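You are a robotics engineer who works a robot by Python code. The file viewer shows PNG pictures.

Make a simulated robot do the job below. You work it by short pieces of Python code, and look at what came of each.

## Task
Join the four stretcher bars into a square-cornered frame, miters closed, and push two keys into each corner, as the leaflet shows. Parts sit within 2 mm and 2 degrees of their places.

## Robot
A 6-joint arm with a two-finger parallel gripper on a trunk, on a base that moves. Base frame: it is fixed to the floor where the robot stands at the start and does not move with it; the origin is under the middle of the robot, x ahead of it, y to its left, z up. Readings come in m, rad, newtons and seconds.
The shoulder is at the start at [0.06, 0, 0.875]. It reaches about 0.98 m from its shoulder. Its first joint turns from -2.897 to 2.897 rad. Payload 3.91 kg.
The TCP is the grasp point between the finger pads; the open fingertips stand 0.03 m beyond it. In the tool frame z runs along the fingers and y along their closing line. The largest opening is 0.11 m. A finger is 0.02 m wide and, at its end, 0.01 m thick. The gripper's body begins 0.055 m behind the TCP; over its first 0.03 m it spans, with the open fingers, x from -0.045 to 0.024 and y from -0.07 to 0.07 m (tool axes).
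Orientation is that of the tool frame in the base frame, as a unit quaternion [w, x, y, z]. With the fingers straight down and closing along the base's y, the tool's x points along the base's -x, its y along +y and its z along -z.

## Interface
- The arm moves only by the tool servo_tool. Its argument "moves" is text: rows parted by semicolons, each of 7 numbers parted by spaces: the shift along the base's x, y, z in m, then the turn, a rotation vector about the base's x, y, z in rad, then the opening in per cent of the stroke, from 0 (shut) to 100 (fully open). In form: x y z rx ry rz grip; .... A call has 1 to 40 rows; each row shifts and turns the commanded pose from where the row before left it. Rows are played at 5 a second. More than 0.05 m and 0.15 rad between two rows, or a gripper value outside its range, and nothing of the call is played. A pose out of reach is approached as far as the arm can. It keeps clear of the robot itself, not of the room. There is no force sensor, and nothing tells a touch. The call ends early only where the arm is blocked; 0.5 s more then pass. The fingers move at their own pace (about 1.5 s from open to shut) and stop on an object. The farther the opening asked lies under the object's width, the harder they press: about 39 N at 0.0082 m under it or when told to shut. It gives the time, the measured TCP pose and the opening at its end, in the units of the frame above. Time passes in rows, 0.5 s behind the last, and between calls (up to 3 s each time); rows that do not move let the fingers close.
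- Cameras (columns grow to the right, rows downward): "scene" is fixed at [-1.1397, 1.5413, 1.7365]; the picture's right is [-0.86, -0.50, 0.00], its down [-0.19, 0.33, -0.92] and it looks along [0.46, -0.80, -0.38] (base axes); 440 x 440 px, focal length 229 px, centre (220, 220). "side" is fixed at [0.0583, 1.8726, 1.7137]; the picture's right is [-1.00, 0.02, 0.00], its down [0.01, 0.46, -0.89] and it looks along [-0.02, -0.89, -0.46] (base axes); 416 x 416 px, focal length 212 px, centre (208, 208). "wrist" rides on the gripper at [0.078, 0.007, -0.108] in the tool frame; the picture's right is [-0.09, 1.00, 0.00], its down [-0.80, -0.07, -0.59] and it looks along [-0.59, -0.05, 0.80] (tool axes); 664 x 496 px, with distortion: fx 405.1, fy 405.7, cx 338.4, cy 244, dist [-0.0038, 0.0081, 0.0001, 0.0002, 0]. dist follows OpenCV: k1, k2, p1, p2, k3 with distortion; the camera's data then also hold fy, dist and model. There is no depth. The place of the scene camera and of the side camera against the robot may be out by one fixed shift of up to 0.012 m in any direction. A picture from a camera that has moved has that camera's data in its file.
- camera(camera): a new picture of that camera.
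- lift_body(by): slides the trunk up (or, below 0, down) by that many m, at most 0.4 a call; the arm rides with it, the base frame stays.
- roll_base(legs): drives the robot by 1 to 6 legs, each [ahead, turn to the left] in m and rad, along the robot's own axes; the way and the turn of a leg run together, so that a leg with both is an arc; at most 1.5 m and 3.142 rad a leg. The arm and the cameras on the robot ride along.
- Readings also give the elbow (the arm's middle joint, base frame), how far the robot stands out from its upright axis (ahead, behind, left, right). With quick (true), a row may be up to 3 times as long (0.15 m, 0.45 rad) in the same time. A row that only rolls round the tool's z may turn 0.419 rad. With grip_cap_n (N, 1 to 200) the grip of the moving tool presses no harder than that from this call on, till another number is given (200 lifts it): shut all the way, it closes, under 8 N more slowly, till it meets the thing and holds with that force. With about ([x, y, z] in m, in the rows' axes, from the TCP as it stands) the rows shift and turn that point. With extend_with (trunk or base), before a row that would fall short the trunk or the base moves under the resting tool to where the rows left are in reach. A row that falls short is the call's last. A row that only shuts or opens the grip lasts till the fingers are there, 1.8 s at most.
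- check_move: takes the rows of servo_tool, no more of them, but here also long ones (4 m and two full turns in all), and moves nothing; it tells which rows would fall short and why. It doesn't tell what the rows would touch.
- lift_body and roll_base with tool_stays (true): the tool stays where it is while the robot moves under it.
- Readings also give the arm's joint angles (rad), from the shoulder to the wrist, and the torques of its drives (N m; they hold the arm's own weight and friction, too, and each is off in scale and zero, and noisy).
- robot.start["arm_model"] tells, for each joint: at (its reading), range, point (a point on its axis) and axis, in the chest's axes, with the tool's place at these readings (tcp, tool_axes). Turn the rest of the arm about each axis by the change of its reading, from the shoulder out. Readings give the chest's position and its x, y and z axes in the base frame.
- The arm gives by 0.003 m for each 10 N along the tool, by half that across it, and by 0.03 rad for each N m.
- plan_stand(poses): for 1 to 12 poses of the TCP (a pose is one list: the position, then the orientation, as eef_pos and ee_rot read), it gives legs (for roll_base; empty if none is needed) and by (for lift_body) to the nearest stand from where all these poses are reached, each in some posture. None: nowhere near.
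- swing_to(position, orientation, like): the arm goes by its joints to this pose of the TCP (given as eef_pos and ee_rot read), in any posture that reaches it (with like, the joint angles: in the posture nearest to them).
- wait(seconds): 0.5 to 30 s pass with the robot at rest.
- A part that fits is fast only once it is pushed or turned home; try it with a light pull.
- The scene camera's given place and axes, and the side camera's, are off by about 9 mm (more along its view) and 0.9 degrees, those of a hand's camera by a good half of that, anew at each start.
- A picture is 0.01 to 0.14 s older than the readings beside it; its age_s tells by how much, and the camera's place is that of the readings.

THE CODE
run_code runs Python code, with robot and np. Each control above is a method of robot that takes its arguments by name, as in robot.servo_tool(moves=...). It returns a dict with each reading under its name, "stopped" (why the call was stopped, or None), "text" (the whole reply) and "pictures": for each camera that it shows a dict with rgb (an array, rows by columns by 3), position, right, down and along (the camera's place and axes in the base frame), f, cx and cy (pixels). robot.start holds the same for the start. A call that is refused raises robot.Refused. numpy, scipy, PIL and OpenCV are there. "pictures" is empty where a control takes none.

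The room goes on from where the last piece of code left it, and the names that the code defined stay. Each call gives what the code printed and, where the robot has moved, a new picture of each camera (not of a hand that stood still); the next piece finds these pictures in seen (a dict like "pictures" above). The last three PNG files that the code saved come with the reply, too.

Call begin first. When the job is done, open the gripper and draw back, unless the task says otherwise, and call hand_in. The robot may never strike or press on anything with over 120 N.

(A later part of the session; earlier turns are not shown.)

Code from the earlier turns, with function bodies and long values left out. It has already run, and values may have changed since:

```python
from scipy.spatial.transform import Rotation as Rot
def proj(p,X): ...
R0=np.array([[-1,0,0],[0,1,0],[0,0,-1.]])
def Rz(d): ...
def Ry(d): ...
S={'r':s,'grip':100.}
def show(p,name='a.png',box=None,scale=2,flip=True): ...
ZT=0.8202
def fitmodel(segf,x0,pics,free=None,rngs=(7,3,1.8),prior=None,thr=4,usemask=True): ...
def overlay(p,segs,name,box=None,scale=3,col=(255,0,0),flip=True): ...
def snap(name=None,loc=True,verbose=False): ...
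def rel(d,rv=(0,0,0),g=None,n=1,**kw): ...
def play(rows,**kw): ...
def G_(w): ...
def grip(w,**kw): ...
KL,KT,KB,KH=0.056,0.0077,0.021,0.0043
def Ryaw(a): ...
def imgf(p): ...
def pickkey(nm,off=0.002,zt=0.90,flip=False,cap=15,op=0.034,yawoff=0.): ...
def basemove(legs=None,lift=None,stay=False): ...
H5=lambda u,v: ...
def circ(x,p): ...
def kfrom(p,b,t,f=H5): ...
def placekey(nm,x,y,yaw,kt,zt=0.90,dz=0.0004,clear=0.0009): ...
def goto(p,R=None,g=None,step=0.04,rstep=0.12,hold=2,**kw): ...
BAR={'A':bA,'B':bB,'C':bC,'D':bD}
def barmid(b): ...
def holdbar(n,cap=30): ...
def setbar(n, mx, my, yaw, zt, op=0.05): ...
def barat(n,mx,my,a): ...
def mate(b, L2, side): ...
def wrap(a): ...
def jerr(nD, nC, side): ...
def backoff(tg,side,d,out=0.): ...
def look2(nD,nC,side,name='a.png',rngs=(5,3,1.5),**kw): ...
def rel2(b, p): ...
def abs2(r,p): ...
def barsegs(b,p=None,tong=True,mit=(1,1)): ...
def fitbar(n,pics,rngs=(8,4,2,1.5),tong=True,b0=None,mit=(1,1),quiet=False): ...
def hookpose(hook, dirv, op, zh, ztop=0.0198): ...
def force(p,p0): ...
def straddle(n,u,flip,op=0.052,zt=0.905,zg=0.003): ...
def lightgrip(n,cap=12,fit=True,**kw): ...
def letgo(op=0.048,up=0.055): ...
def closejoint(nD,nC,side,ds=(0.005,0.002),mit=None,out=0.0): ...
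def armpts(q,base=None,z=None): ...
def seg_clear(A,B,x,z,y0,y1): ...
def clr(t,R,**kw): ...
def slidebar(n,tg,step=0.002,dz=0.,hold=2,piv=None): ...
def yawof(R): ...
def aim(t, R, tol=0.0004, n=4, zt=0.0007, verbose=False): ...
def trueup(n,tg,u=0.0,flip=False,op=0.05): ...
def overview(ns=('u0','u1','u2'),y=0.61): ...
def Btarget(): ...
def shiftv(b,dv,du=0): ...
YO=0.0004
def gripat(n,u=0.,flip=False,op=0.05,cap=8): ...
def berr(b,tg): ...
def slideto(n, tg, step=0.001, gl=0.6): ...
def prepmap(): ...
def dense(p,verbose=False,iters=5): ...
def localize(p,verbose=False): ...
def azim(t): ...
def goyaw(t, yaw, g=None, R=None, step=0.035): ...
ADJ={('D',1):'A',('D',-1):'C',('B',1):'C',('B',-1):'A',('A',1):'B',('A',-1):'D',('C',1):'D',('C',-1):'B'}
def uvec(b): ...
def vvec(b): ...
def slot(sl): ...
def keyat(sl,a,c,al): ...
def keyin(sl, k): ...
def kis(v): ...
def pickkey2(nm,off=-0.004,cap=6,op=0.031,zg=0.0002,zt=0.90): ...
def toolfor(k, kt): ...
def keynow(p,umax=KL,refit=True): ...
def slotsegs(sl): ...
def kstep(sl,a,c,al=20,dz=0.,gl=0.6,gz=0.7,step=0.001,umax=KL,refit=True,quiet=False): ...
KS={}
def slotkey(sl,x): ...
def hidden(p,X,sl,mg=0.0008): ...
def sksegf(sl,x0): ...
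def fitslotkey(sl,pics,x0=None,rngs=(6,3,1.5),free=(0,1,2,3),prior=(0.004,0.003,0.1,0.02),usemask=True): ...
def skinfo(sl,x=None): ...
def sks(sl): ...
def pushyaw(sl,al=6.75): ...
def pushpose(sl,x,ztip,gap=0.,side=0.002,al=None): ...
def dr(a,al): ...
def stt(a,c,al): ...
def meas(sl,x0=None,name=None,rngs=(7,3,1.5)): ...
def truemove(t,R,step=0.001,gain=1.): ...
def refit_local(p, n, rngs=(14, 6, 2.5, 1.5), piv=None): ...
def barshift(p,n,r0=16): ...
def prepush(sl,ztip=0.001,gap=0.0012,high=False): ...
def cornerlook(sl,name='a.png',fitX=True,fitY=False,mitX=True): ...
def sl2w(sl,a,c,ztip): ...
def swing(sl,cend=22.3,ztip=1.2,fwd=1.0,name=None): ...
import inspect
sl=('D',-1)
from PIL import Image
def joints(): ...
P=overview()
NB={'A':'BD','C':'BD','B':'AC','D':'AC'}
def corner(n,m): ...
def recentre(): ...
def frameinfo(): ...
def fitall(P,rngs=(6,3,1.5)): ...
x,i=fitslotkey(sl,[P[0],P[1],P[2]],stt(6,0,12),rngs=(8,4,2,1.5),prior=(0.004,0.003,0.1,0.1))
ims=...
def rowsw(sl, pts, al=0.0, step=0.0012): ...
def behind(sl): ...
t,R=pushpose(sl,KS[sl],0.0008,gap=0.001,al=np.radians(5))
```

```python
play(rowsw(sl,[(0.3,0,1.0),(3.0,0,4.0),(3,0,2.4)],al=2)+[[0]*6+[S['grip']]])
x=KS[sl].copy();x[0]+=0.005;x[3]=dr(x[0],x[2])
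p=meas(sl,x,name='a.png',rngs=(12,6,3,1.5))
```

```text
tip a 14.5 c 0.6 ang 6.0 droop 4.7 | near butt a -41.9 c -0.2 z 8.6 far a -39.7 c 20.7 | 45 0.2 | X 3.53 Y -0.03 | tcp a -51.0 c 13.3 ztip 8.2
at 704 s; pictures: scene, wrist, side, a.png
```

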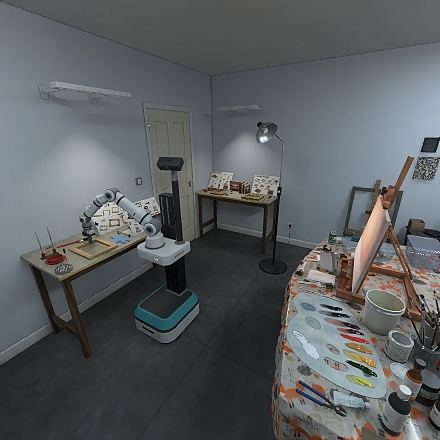

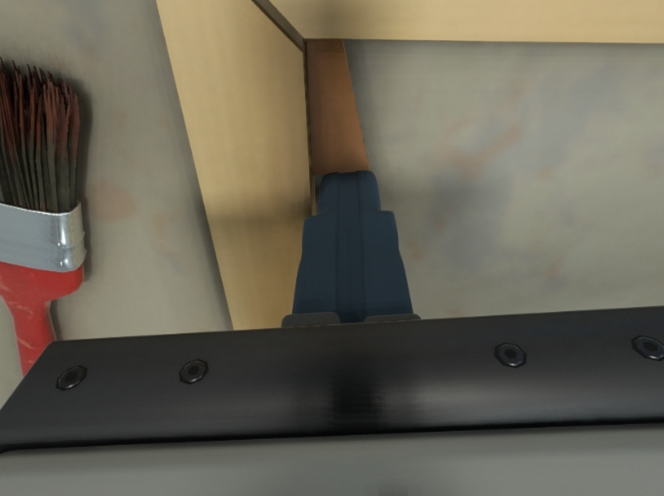

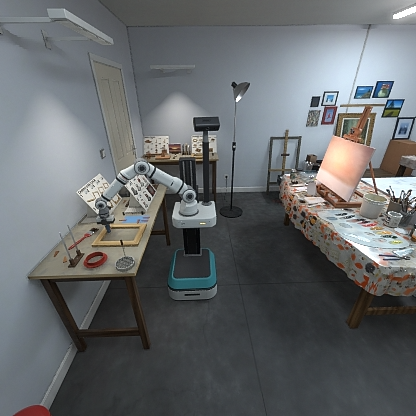

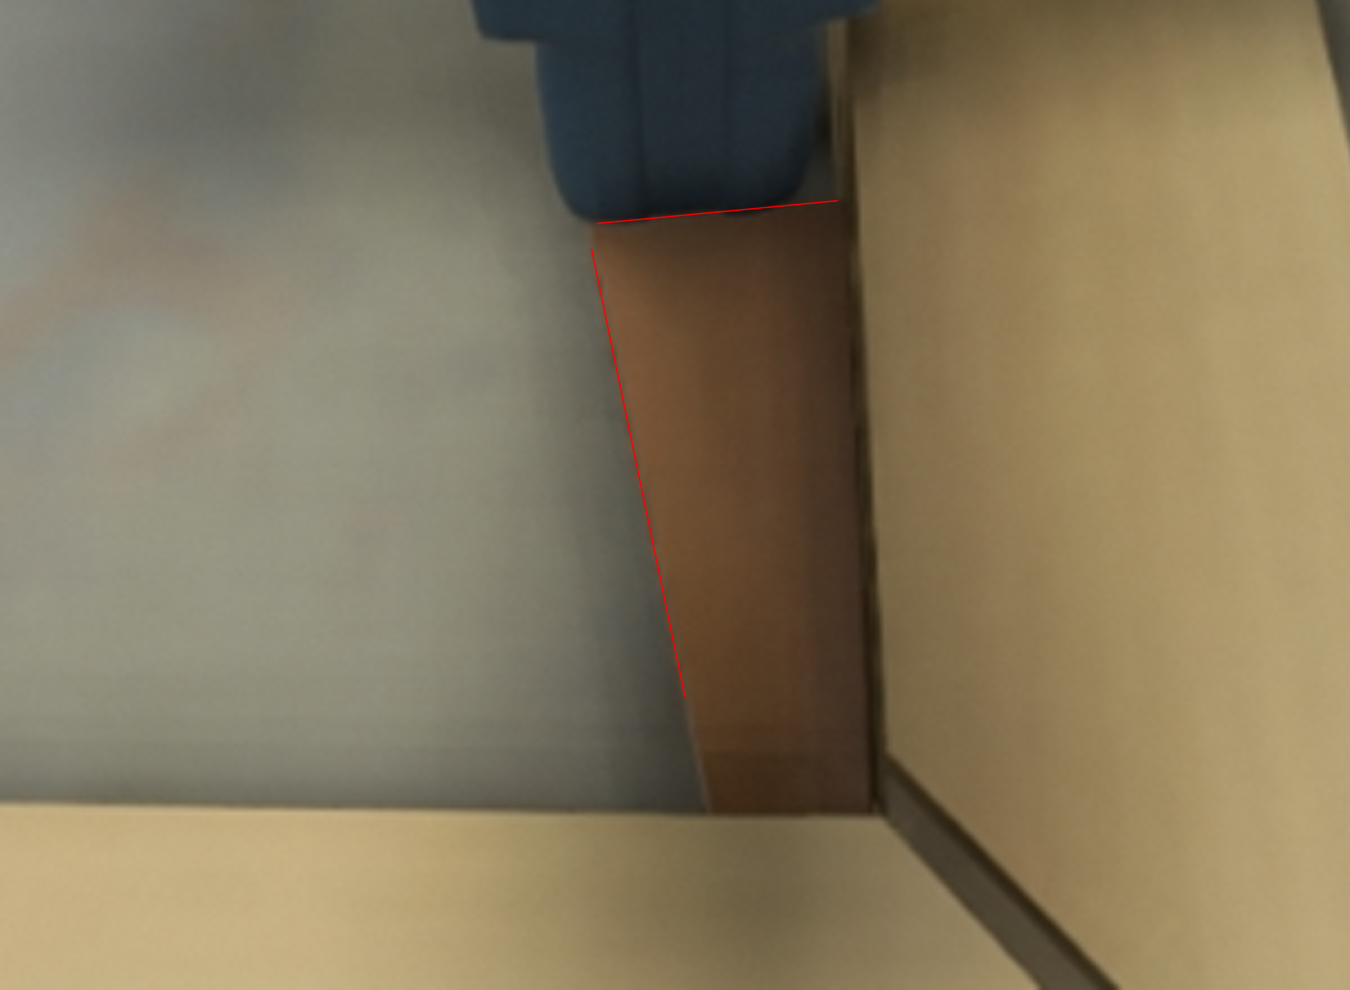

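```python
def sqpose(sl,ai,ao,zi,zo,c=12.5):
    O,e1,e2,zc=slot(sl)
    Pi=np.r_[O+e1*ai/1e3+e2*c/1e3,ZT+zi/1e3];Po=np.r_[O+e1*ao/1e3+e2*c/1e3,ZT+zo/1e3]
    op=np.linalg.norm(Po-Pi);cv=(Po-Pi)/op;x=np.r_[e2,0];z=np.cross(x,cv);z*=-np.sign(z[2]);y=np.cross(z,x)
    return (Pi+Po)/2-z*0.03-y*YO,np.stack([x,y,z],1),op
def sqstate(sl,p):
    O,e1,e2,zc=slot(sl);R=p['Rt'];sg=np.sign(R[:2,1]@e1);m=p['t']+R[:,2]*0.03+R[:,1]*YO;out=[]
    for s_ in(-1,1):
        P_=m+R[:,1]*sg*s_*p['open']/2;out+=[(P_[:2]-O)@e1*1e3,(P_[:2]-O)@e2*1e3,(P_[2]-ZT)*1e3]
    return np.array(out)
def sqs(sl,p): return 'inner a %.1f c %.1f z %.1f | outer a %.1f c %.1f z %.1f'%tuple(sqstate(sl,p))+' | op %.1f'%(p['open']*1e3)
play(rowsw(sl,[(-3,1,0)],step=0.003));rel((0,0,0.035),n=3)
t,R,op=sqpose(sl,-46,46.5,1.5,6.3)
print(op,np.degrees(yawof(R)))
goyaw(t+[0,0,0.03],yawof(R),g=G_(op),R=R);p=snap('k1');print(sqs(sl,p),p['nm'])
show(p,'a.png',box=(100,60,560,345),scale=3)
```

```text
0.092624456813522 -0.2660028897040029
inner a -47.5 c 14.0 z 34.1 | outer a 44.7 c 14.3 z 38.1 | op 92.3 63
at 708 s; pictures: scene, wrist, side, a.png
```

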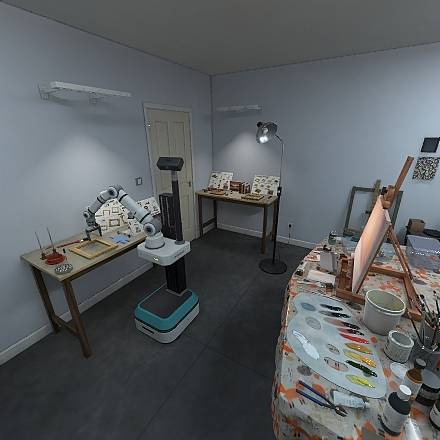

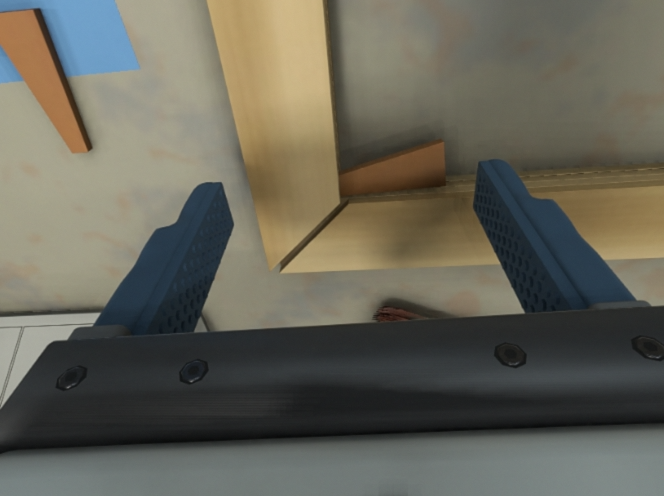

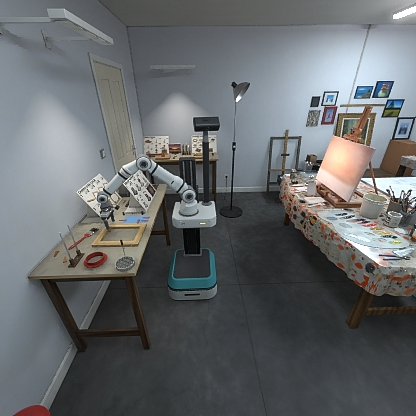

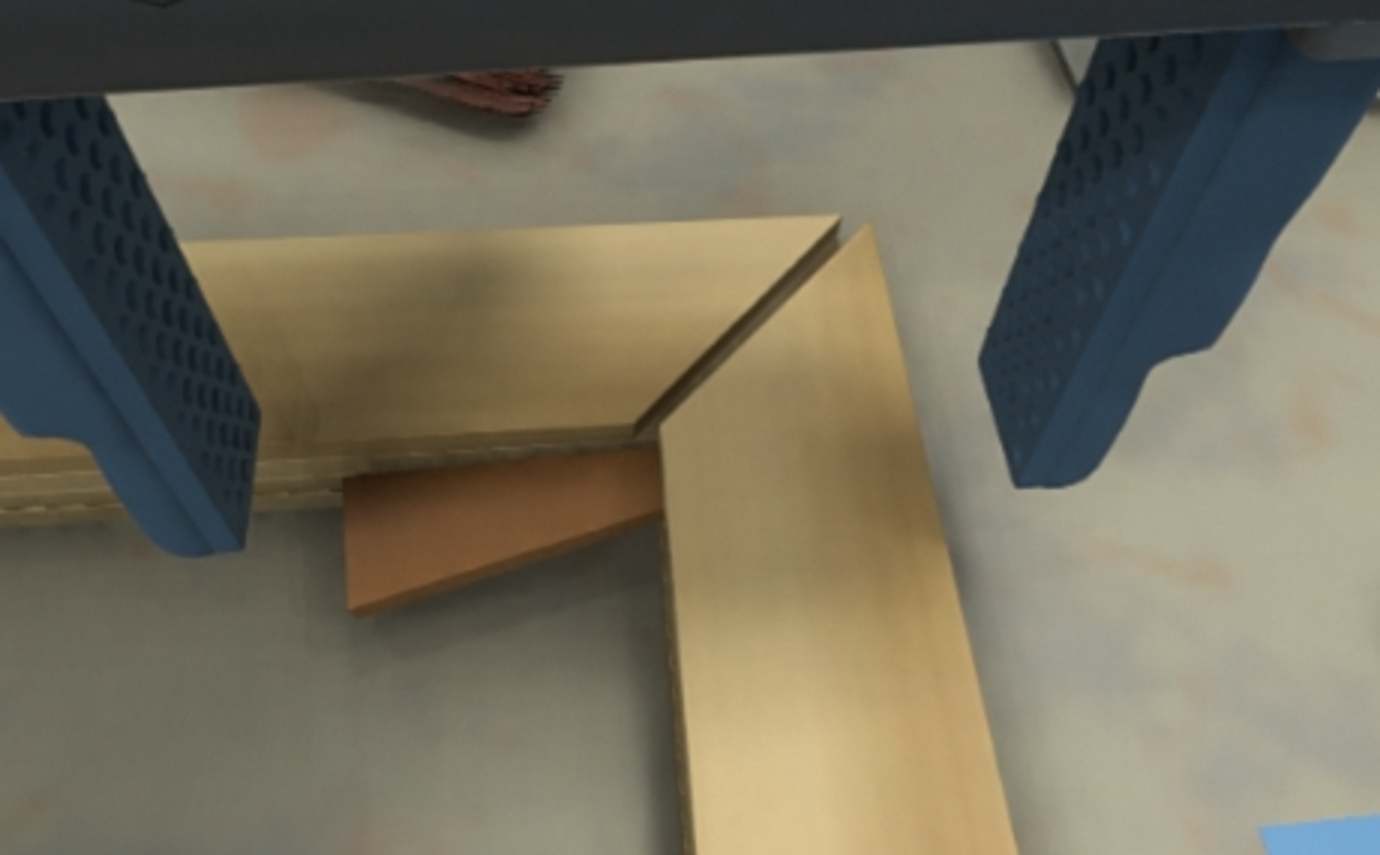

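```python
bb=S['cp']-p['t'];goto(t+bb+[0,0,0.0015],step=0.008);p=aim(t,R,tol=0.0008,zt=0.0006,n=3)
print(sqs(sl,p),p['nm'])
def sqmeas(sl,x0=None,name=None,rngs=(7,3,1.5),p=None):
    p=snap() if p is None else p;sx,sy=barshift(p,sl[0]),barshift(p,ADJ[sl]);x0=np.array(KS[sl] if x0 is None else x0)
    x,i=fitslotkey(sl,[p],x0,rngs=rngs,free=(0,1,2),usemask=False)
    print(sqs(sl,p),'| X %.2f Y %.2f'%(sx,sy),'\n    ',sks(sl),i['n'],i['med'],'| depth in bar %.1f'%(x[0]*1e3-sx))
    if name: overlay(p,sksegf(sl,x)(x,p),name,box=(150,60,560,330),scale=3.4)
    return p
x=KS[sl].copy();x[3]=dr(0.011,x[2]);p=sqmeas(sl,x,'a.png',p=p)
```

```text
inner a -46.3 c 12.9 z 2.0 | outer a 45.9 c 12.8 z 7.0 | op 92.3 34
inner a -46.3 c 12.9 z 2.0 | outer a 45.9 c 12.8 z 7.0 | op 92.3 | X 3.49 Y 0.16 
     tip a 14.2 c 0.7 ang 6.0 droop 6.0 | near butt a -42.1 c 0.0 z 7.6 far a -39.9 c 20.9 75 0.31 | depth in bar 10.8
at 711 s; pictures: scene, wrist, side, a.png
```

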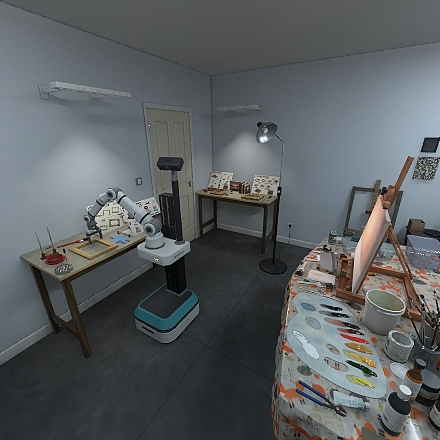

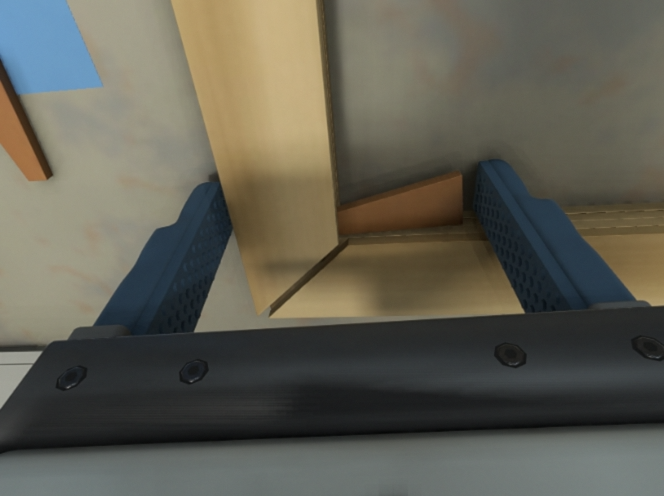

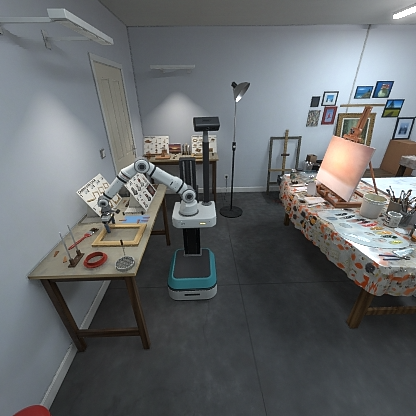

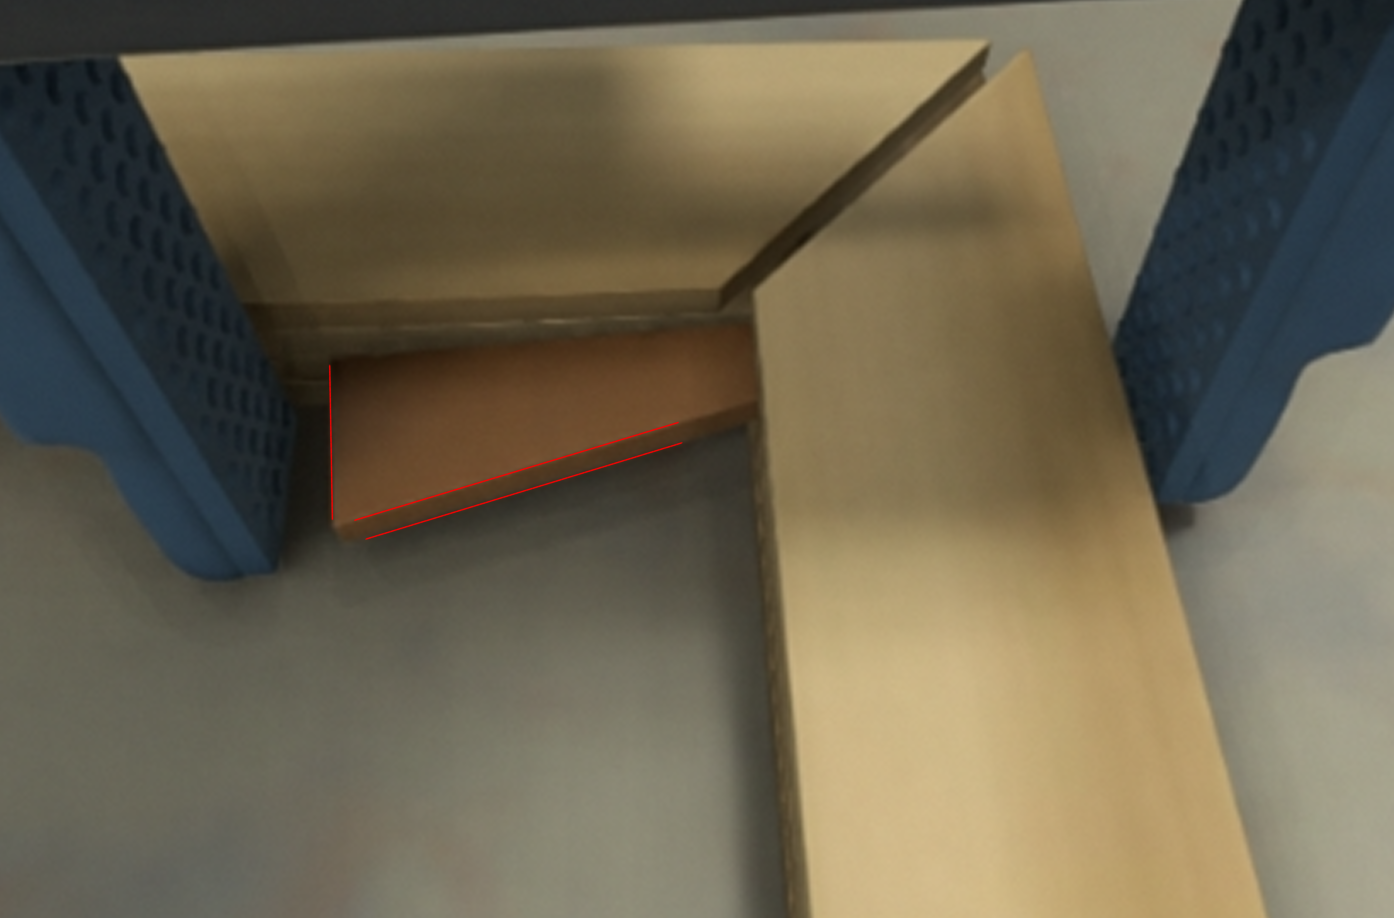

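```python
def sqgo(sl,ai,ao,zi,zo,c=12.5,cap=3,gain=0.7,hold=3):
    p=S['p'];s0=sqstate(sl,p);cur_=np.array([s0[0],s0[3],s0[2],s0[5],(s0[1]+s0[4])/2]);tg=np.array([ai,ao,zi,zo,c],float)
    tg[4]=cur_[4]+(c-cur_[4])*0.5
    h=(tg[0]+tg[1]-cur_[0]-cur_[1])/2
    W_=[cur_]
    for f,fh in((0.2,0.5),(0.4,1),(0.7,1),(1,1)):
        w=cur_+(tg-cur_)*f;w[:2]=cur_[:2]+h*fh;W_.append(w)
    Ps=[sqpose(sl,*w) for w in W_];op=sqpose(sl,*tg)[2];rows=[]
    for i in range(1,len(Ps)):
        rv=Rot.from_matrix(Ps[i][1]@Ps[i-1][1].T).as_rotvec()*(cur_[1]-cur_[0])/(ao-ai)
        rows.append(list(Ps[i][0]-Ps[i-1][0])+list(rv)+[S['grip'] if i<3 else G_(op+0.0003)])
    rows+=[[0]*6+[G_(op+0.0003)]]*hold
    play(rows,grip_cap_n=cap)
sqgo(sl,-42.8,42.3,1.5,6.3);p=sqmeas(sl)
sqgo(sl,-40.5,39.6,3.9,6.6);p=sqmeas(sl,name='a.png')
```

```text
inner a -42.7 c 12.7 z 0.7 | outer a 42.3 c 12.7 z 5.3 | op 85.2 | X 2.99 Y 0.19 
     tip a 13.5 c 1.0 ang 5.6 droop 6.0 | near butt a -42.9 c -0.2 z 7.5 far a -40.9 c 20.7 73 0.35 | depth in bar 10.5
inner a -39.9 c 12.3 z 4.9 | outer a 39.3 c 12.4 z 7.3 | op 79.2 | X 0.81 Y nan 
     tip a 12.5 c 2.4 ang 4.0 droop 6.0 | near butt a -43.8 c -0.4 z 7.4 far a -42.4 c 20.5 83 0.37 | depth in bar 11.7
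at 715 s; pictures: scene, wrist, side, a.png
```

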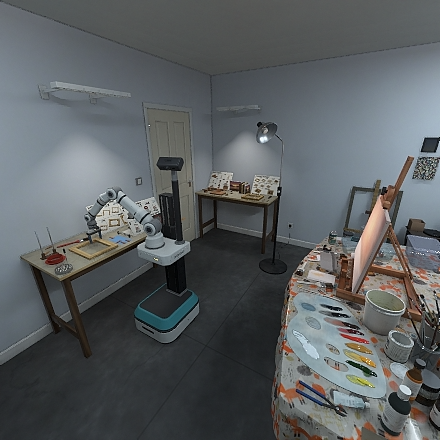

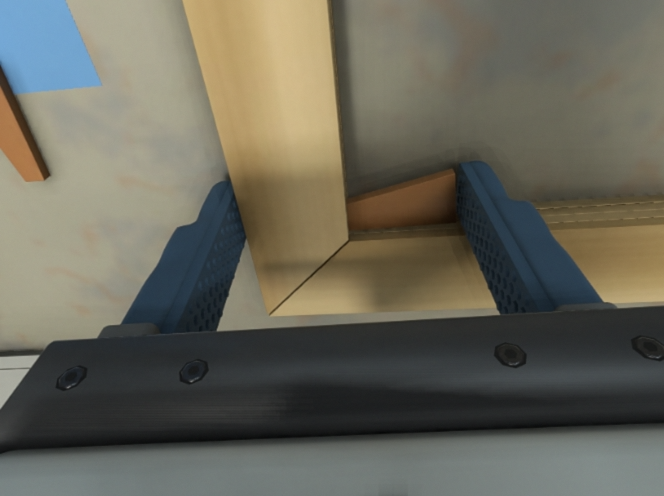

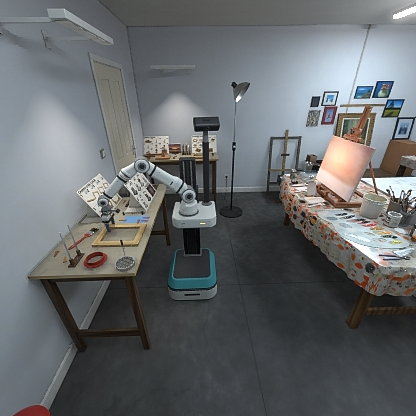

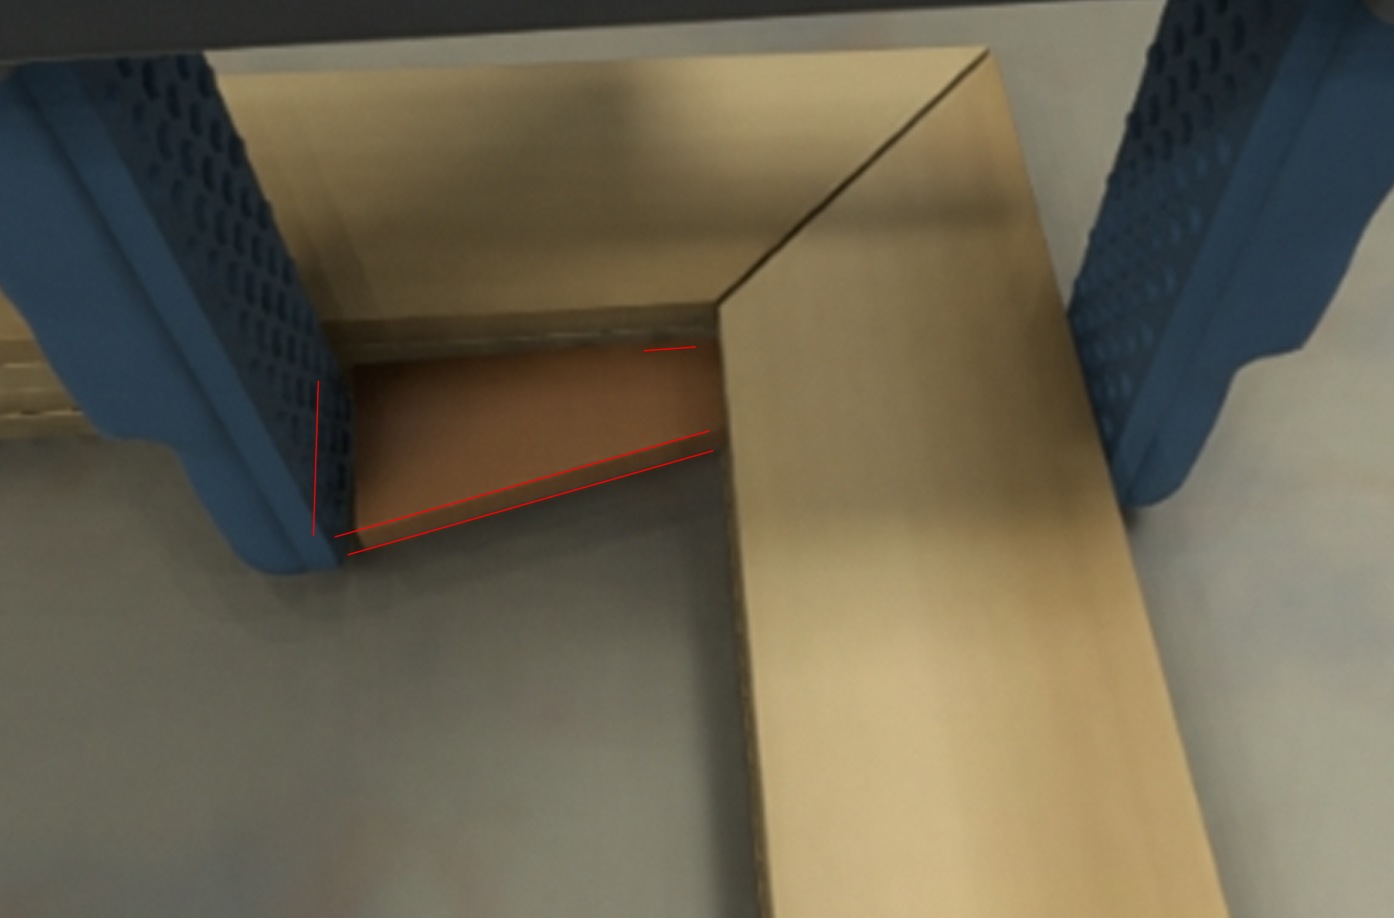

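```python
sqgo(sl,-36.6,39.0,6.2,7.3);p=snap();s_=sqstate(sl,p)
x=KS[sl].copy();x[0]=(56.3+s_[0])/1e3;x[1]=0.001;x[2]=np.radians(5.8);x[3]=np.radians(2);p=sqmeas(sl,x,'a.png',rngs=(3,1.5),p=p)
```

```text
inner a -36.6 c 12.8 z 5.9 | outer a 38.9 c 12.8 z 7.0 | op 75.5 | X 0.75 Y nan 
     tip a 19.6 c 0.7 ang 6.4 droop 2.0 | near butt a -36.8 c 0.3 z 10.8 far a -34.5 c 21.1 65 0.25 | depth in bar 18.9
at 716 s; pictures: scene, wrist, side, a.png
```

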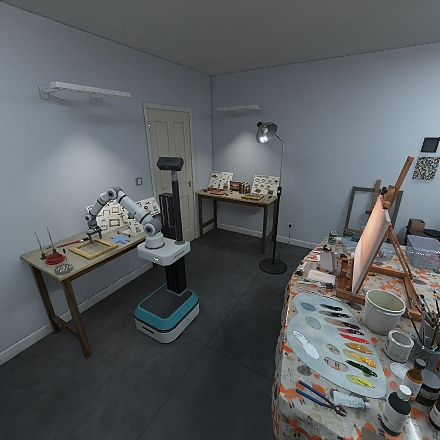

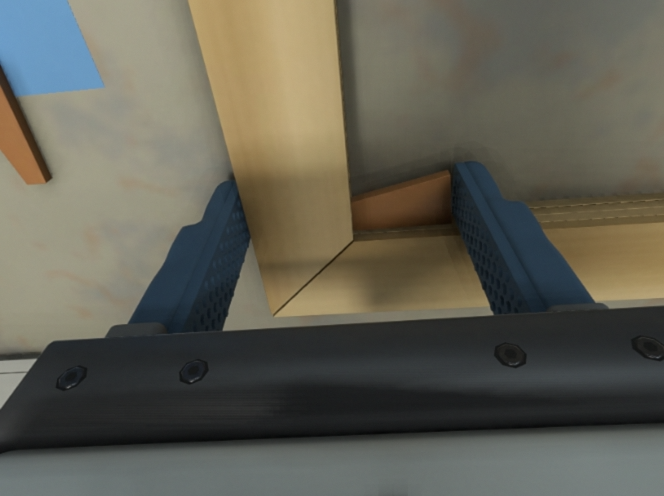

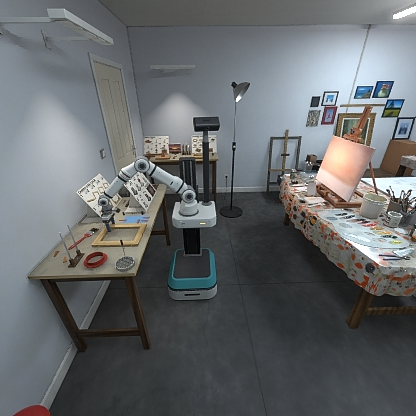

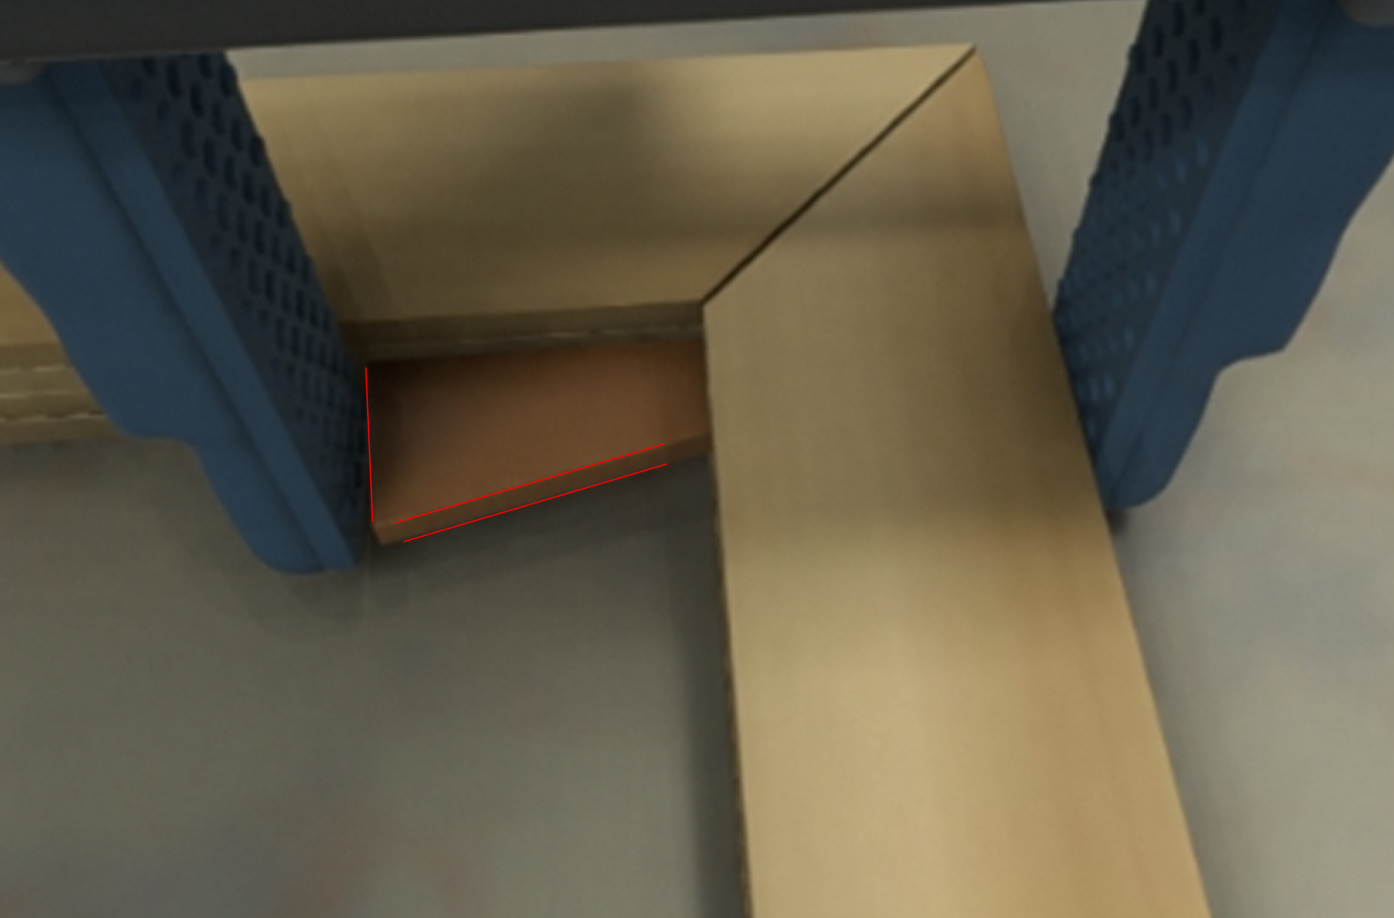

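```python
sqgo(sl,-33.5,38.1,7.3,7.3);p=snap();s_=sqstate(sl,p)
x=KS[sl].copy();x[0]=(56.3+s_[0])/1e3;x[1]=0.0003;x[2]=np.radians(6.5);x[3]=np.radians(1.5);p=sqmeas(sl,x,'a.png',rngs=(3,1.5),p=p)
```

```text
inner a -32.6 c 13.3 z 7.6 | outer a 38.6 c 13.3 z 7.3 | op 71.2 | X 0.06 Y nan 
     tip a 24.2 c -0.4 ang 7.0 droop 1.5 | near butt a -32.2 c -0.2 z 11.2 far a -29.7 c 20.6 53 0.32 | depth in bar 24.1
at 719 s; pictures: scene, wrist, side, a.png
```

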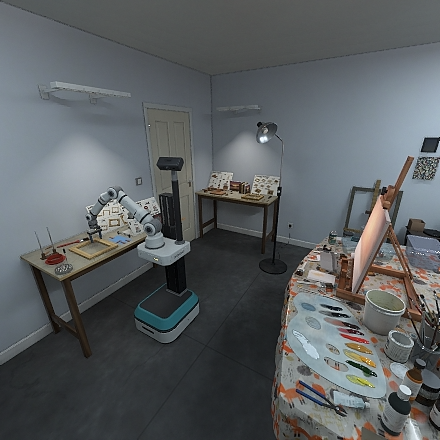

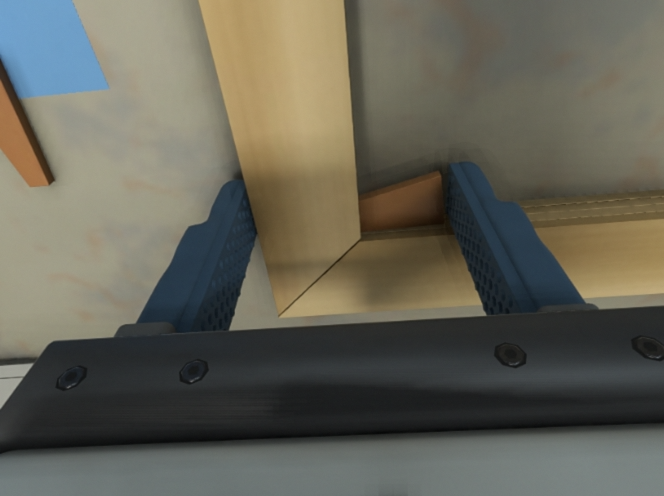

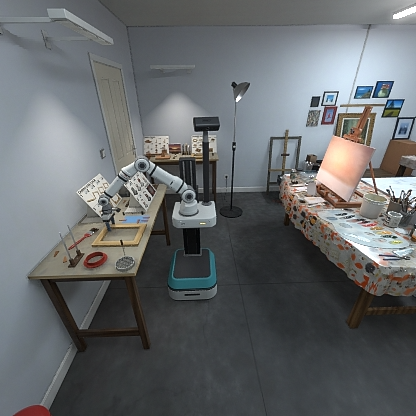

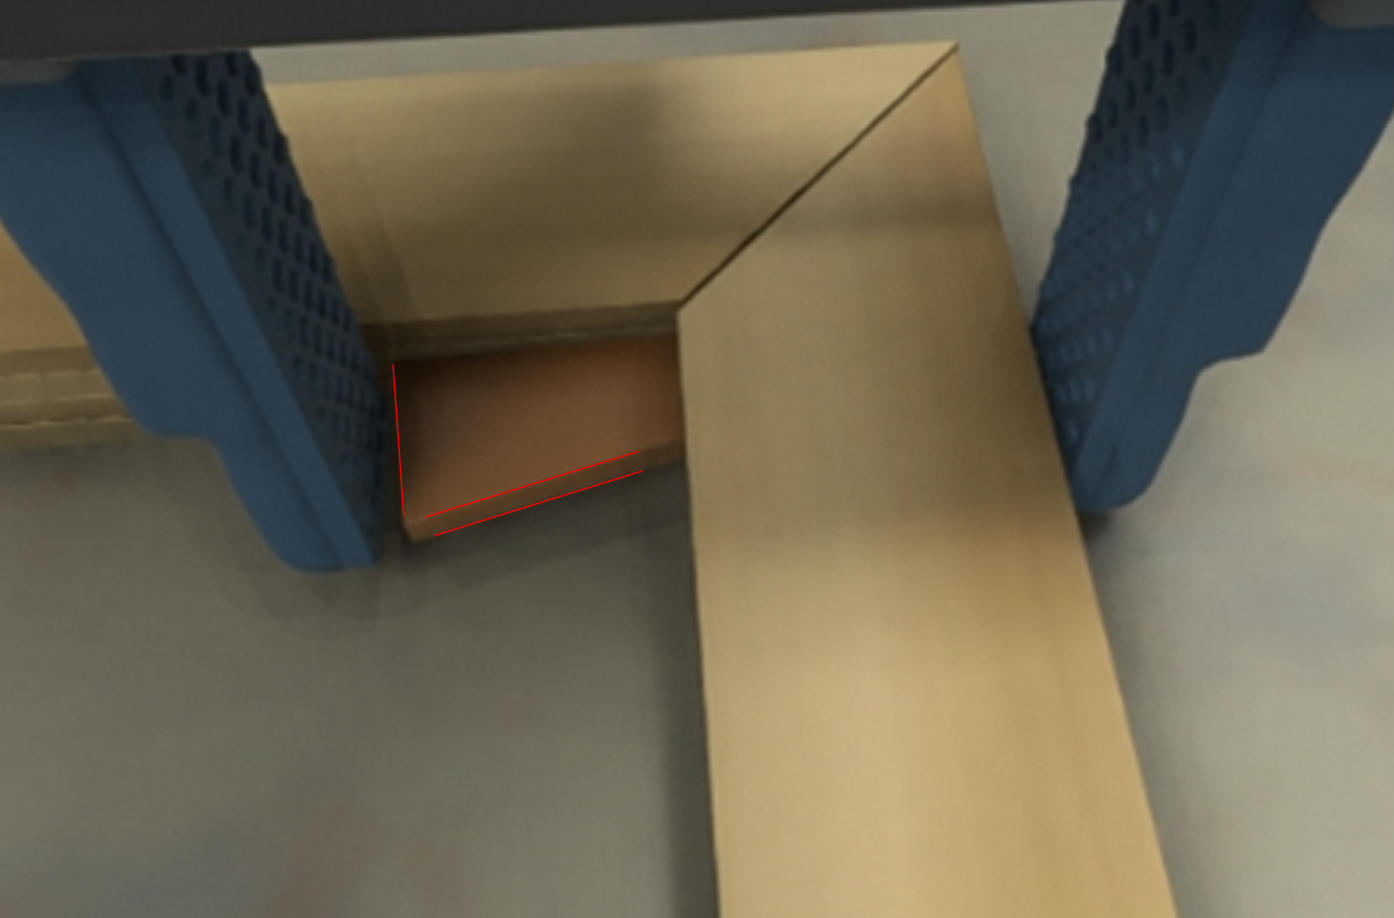

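```python
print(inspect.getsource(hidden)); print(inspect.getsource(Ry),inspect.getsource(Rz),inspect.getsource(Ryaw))
grip(0.082,grip_cap_n=20);rel((0,0,0.035),n=3)
def camat(sl,look,dist,off,g=None):
    # put the wrist camera at dist from the point, off degrees from the vertical, on the +e2 side
    O,e1,e2,zc=slot(sl);v=np.r_[e2*np.sin(np.radians(off)),np.cos(np.radians(off))]
    yaw=np.arctan2(-e2[1],-e2[0]);tilt=off-22;R=Rz(np.degrees(yaw))@Ry(-tilt)@R0
    t=look+v*dist-R@np.array([0.078,0.007,-0.108]);return t,R
O,e1,e2,zc=slot(sl);look=np.r_[O-0.015*e1+0.01*e2,ZT+0.012]
for off,d in((0,0.19),(30,0.19),(55,0.2)):
    t,R=camat(sl,look,d,off);print(t,R[:,2].round(2),(t+R[:,2]*0.03)[2]-ZT,(t+R@np.array([0.078,0.007,-0.108]))[2]-ZT)
```

```text
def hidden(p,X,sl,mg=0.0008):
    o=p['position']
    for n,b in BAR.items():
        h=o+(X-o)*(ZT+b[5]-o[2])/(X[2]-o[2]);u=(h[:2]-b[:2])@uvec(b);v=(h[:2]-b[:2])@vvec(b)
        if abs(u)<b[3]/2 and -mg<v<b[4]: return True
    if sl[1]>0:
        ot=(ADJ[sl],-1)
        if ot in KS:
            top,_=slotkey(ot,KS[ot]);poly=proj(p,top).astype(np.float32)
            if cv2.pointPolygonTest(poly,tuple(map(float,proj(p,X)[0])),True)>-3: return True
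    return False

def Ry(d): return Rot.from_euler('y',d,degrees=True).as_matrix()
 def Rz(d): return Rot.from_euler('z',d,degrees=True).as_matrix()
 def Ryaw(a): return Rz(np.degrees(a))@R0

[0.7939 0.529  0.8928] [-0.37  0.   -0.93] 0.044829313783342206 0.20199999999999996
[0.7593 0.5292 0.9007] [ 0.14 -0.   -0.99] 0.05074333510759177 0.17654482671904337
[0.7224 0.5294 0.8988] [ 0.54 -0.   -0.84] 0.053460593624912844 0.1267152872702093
at 721 s; pictures: scene, wrist, side
```

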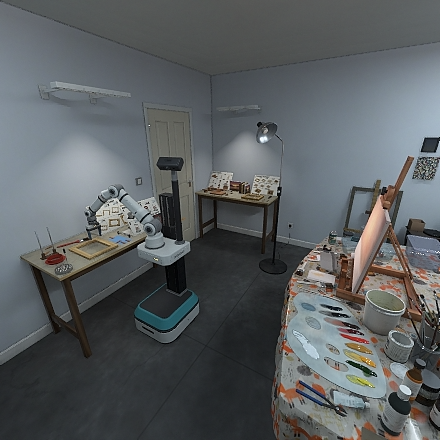

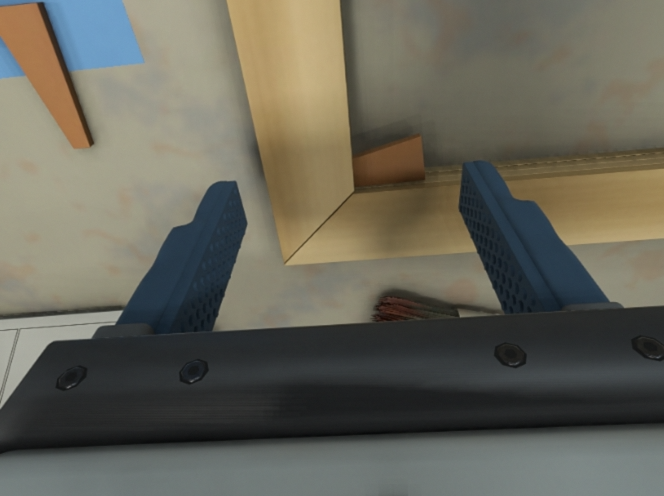

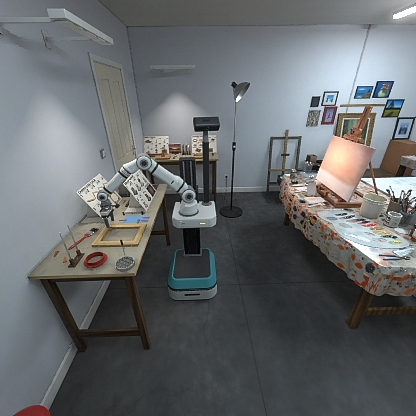

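```python
V=[]
for off,d in((8,0.18),(35,0.18),(62,0.185)):
    t,R=camat(sl,look,d,off);assert (t+R[:,2]*0.03)[2]-ZT>0.035,(t+R[:,2]*0.03)[2]-ZT
    goto(t,R,g=100,step=0.02);V.append(snap())
ims=[]
for p in V:
    u=proj(p,look)[0];b=(int(u[0]-75),int(u[1]-50),int(u[0]+75),int(u[1]+50));ims.append(overlay(p,[],None,box=b,scale=6));print(p['nm'])
Image.fromarray(np.vstack(ims)).save('a.png')
```

```text
66
95
40
at 725 s; pictures: scene, wrist, side, a.png
```

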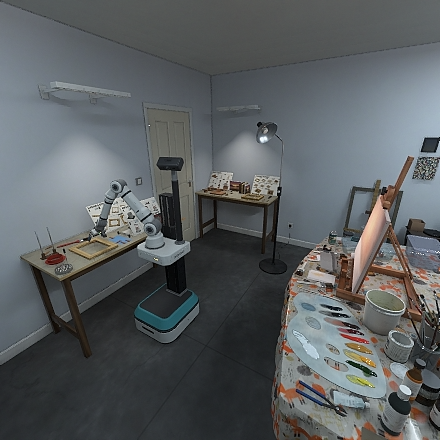

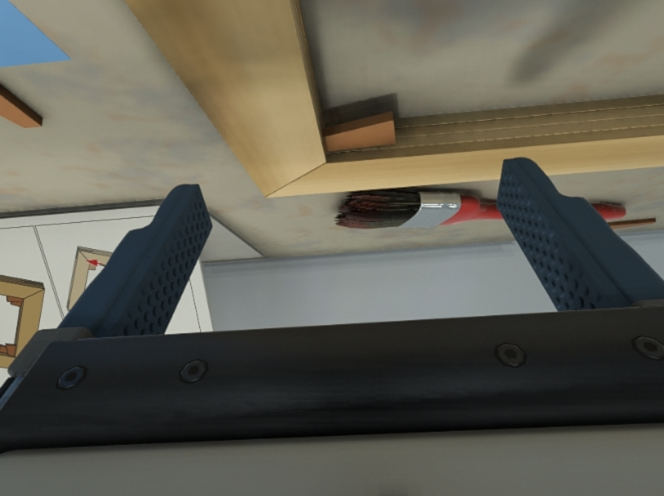

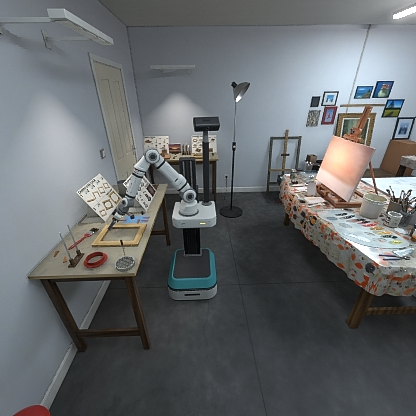

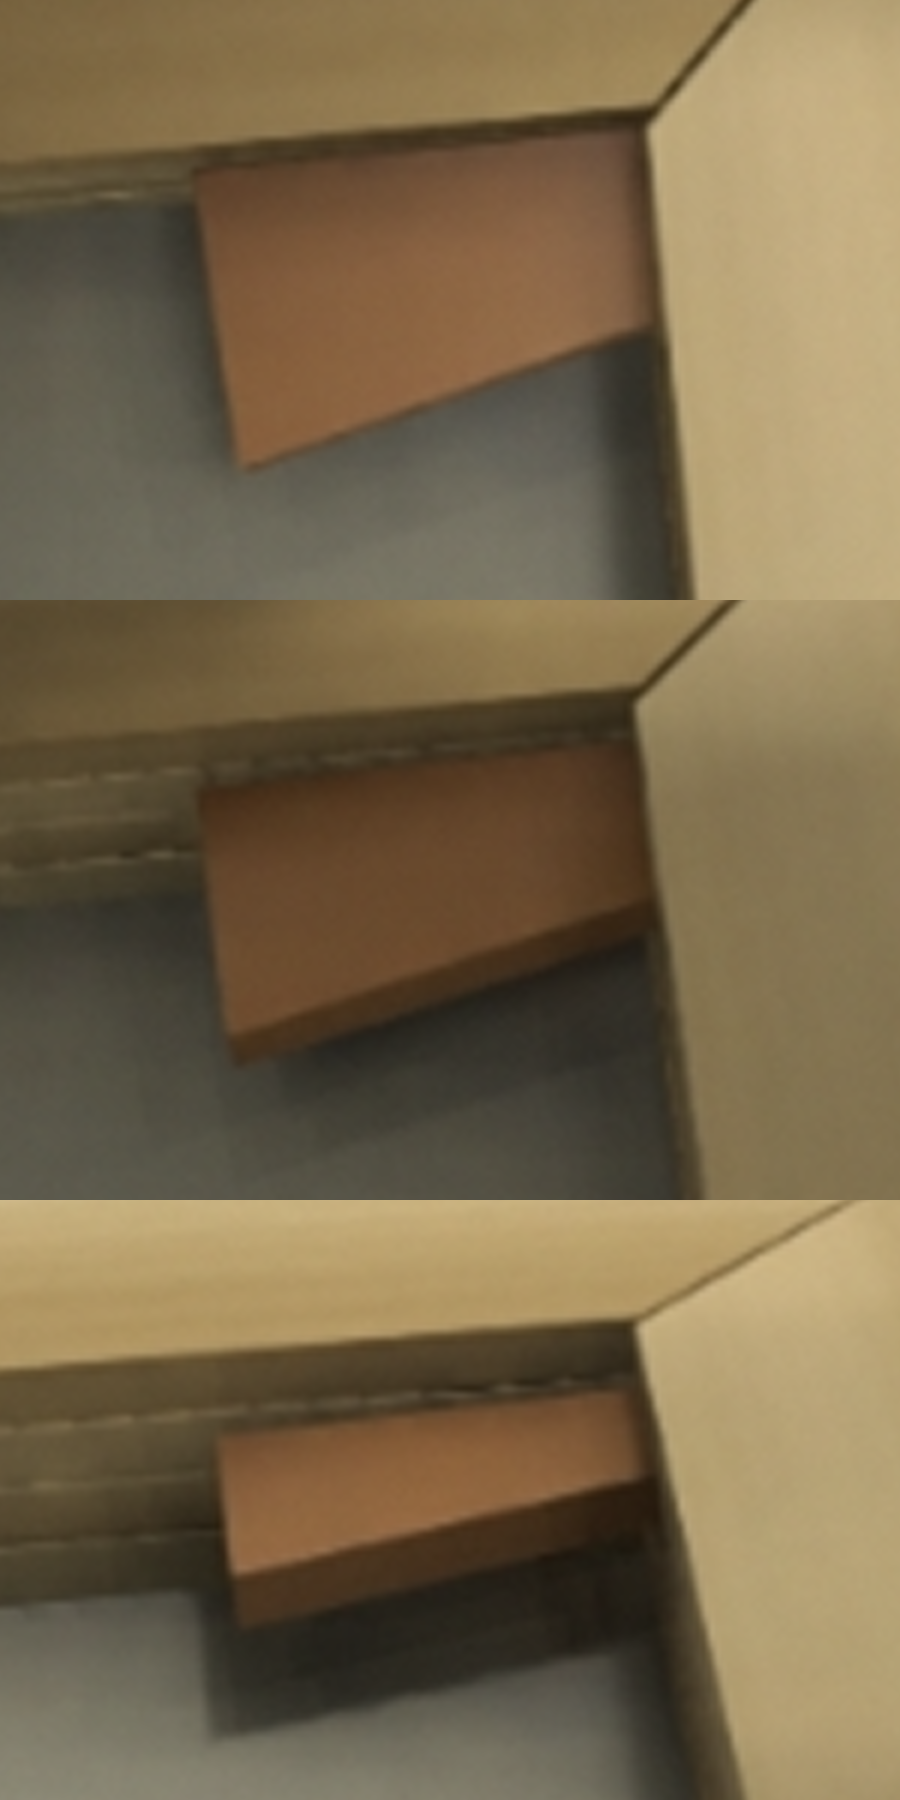

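```python
def key6(sl,x):
    O,e1,e2,zc=slot(sl);a,c,al,ph,dz,ro=x
    d=np.array([np.cos(al),-np.sin(al)]);n=np.array([np.sin(al),np.cos(al)]);tn=np.array([a,c]);tf=tn+n*KT;bc=tn+n*KT/2-d*KL
    pl=[tn,tf,bc+n*KB/2,bc-n*KB/2]
    def W_(q,h): return np.r_[O+e1*(q[0]-(h-KH/2)*ph)+e2*(q[1]-(h-KH/2)*ro),ZT+zc+dz+q[0]*ph+(q[1]-0.007)*ro+h-KH/2]
    return np.array([W_(q,KH) for q in pl]),np.array([W_(q,0) for q in pl])
def k6segf(sl,x0):
    cache={};O,e1,e2,zc=slot(sl)
    def sf(x,p):
        if id(p) not in cache:
            top,bot=key6(sl,x0);cen=top.mean(0);L_=[]
            for i,j,n_ in[(1,2,14),(2,3,4),(3,0,14)]:
                nn=np.cross(top[j]-top[i],[0,0,1.]);nn/=np.linalg.norm(nn);nn*=np.sign(nn@(top[i]-cen))
                for m in range(n_):
                    f0,f1=0.04+0.92*m/n_,0.04+0.92*(m+1)/n_;X=top[i]+(top[j]-top[i])*(f0+f1)/2;v=p['position']-X;v/=np.linalg.norm(v)
                    if (X[:2]-O)@e1>-0.004: continue
                    for lv in([0] if nn@v<0.04 else [0,1] if nn@v>0.33 else []):
                        if not hidden(p,X-[0,0,KH*lv],sl): L_.append((lv,i,j,f0,f1))
            cache[id(p)]=L_
        tb=key6(sl,x)
        return [(tb[lv][i]+(tb[lv][j]-tb[lv][i])*f0,tb[lv][i]+(tb[lv][j]-tb[lv][i])*f1) for lv,i,j,f0,f1 in cache[id(p)]]
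    return sf
K6={}
def fit6(sl,V,x0,rngs=(4,2,1.5),name=None):
    x=np.array(x0,float)
    for r_ in rngs: x,i=fitmodel(k6segf(sl,x),x,V,rngs=(r_,),prior=[0.004,0.002,0.05,0.06,0.001,0.03],usemask=True)
    K6[sl]=x;KS[sl]=x[:4].copy();O,e1,e2,zc=slot(sl);top,bot=key6(sl,x);nb=(top[3]+bot[3])/2
    print(sl,'tip a %.2f c %.2f ang %.2f droop %.2f dz %.2f roll %.2f'%(x[0]*1e3,x[1]*1e3,np.degrees(x[2]),np.degrees(x[3]),x[4]*1e3,np.degrees(x[5])),'| near butt a %.2f c %.2f'%((nb[:2]-O)@e1*1e3,(nb[:2]-O)@e2*1e3),i['n'],i['med'],'sd',i['sd'])
    if name:
        ims=[]
        for p in V:
            u=proj(p,np.r_[O-0.015*e1+0.01*e2,ZT+0.012])[0];b=(int(u[0]-70),int(u[1]-45),int(u[0]+70),int(u[1]+45));ims.append(overlay(p,k6segf(sl,x)(x,p),None,box=b,scale=5))
        Image.fromarray(np.vstack(ims)).save(name)
    return x
for n in 'DC': 
    print(n,[round(barshift(p,n),2) for p in V])
x=fit6(sl,V,[0.024,0,np.radians(6.75),0.035,0,0],name='a.png')
```

```text
D [np.float64(-0.09), np.float64(-0.1), np.float64(0.22)]
C [np.float64(0.36), np.float64(0.37), np.float64(0.49)]
('D', -1) tip a 24.00 c -0.33 ang 7.01 droop 1.85 dz -0.63 roll 0.81 | near butt a -32.39 c -0.09 296 0.21 sd [0.05 0.16 3.94 4.07 0.08 3.1 ]
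at 725 s; pictures: a.png
```

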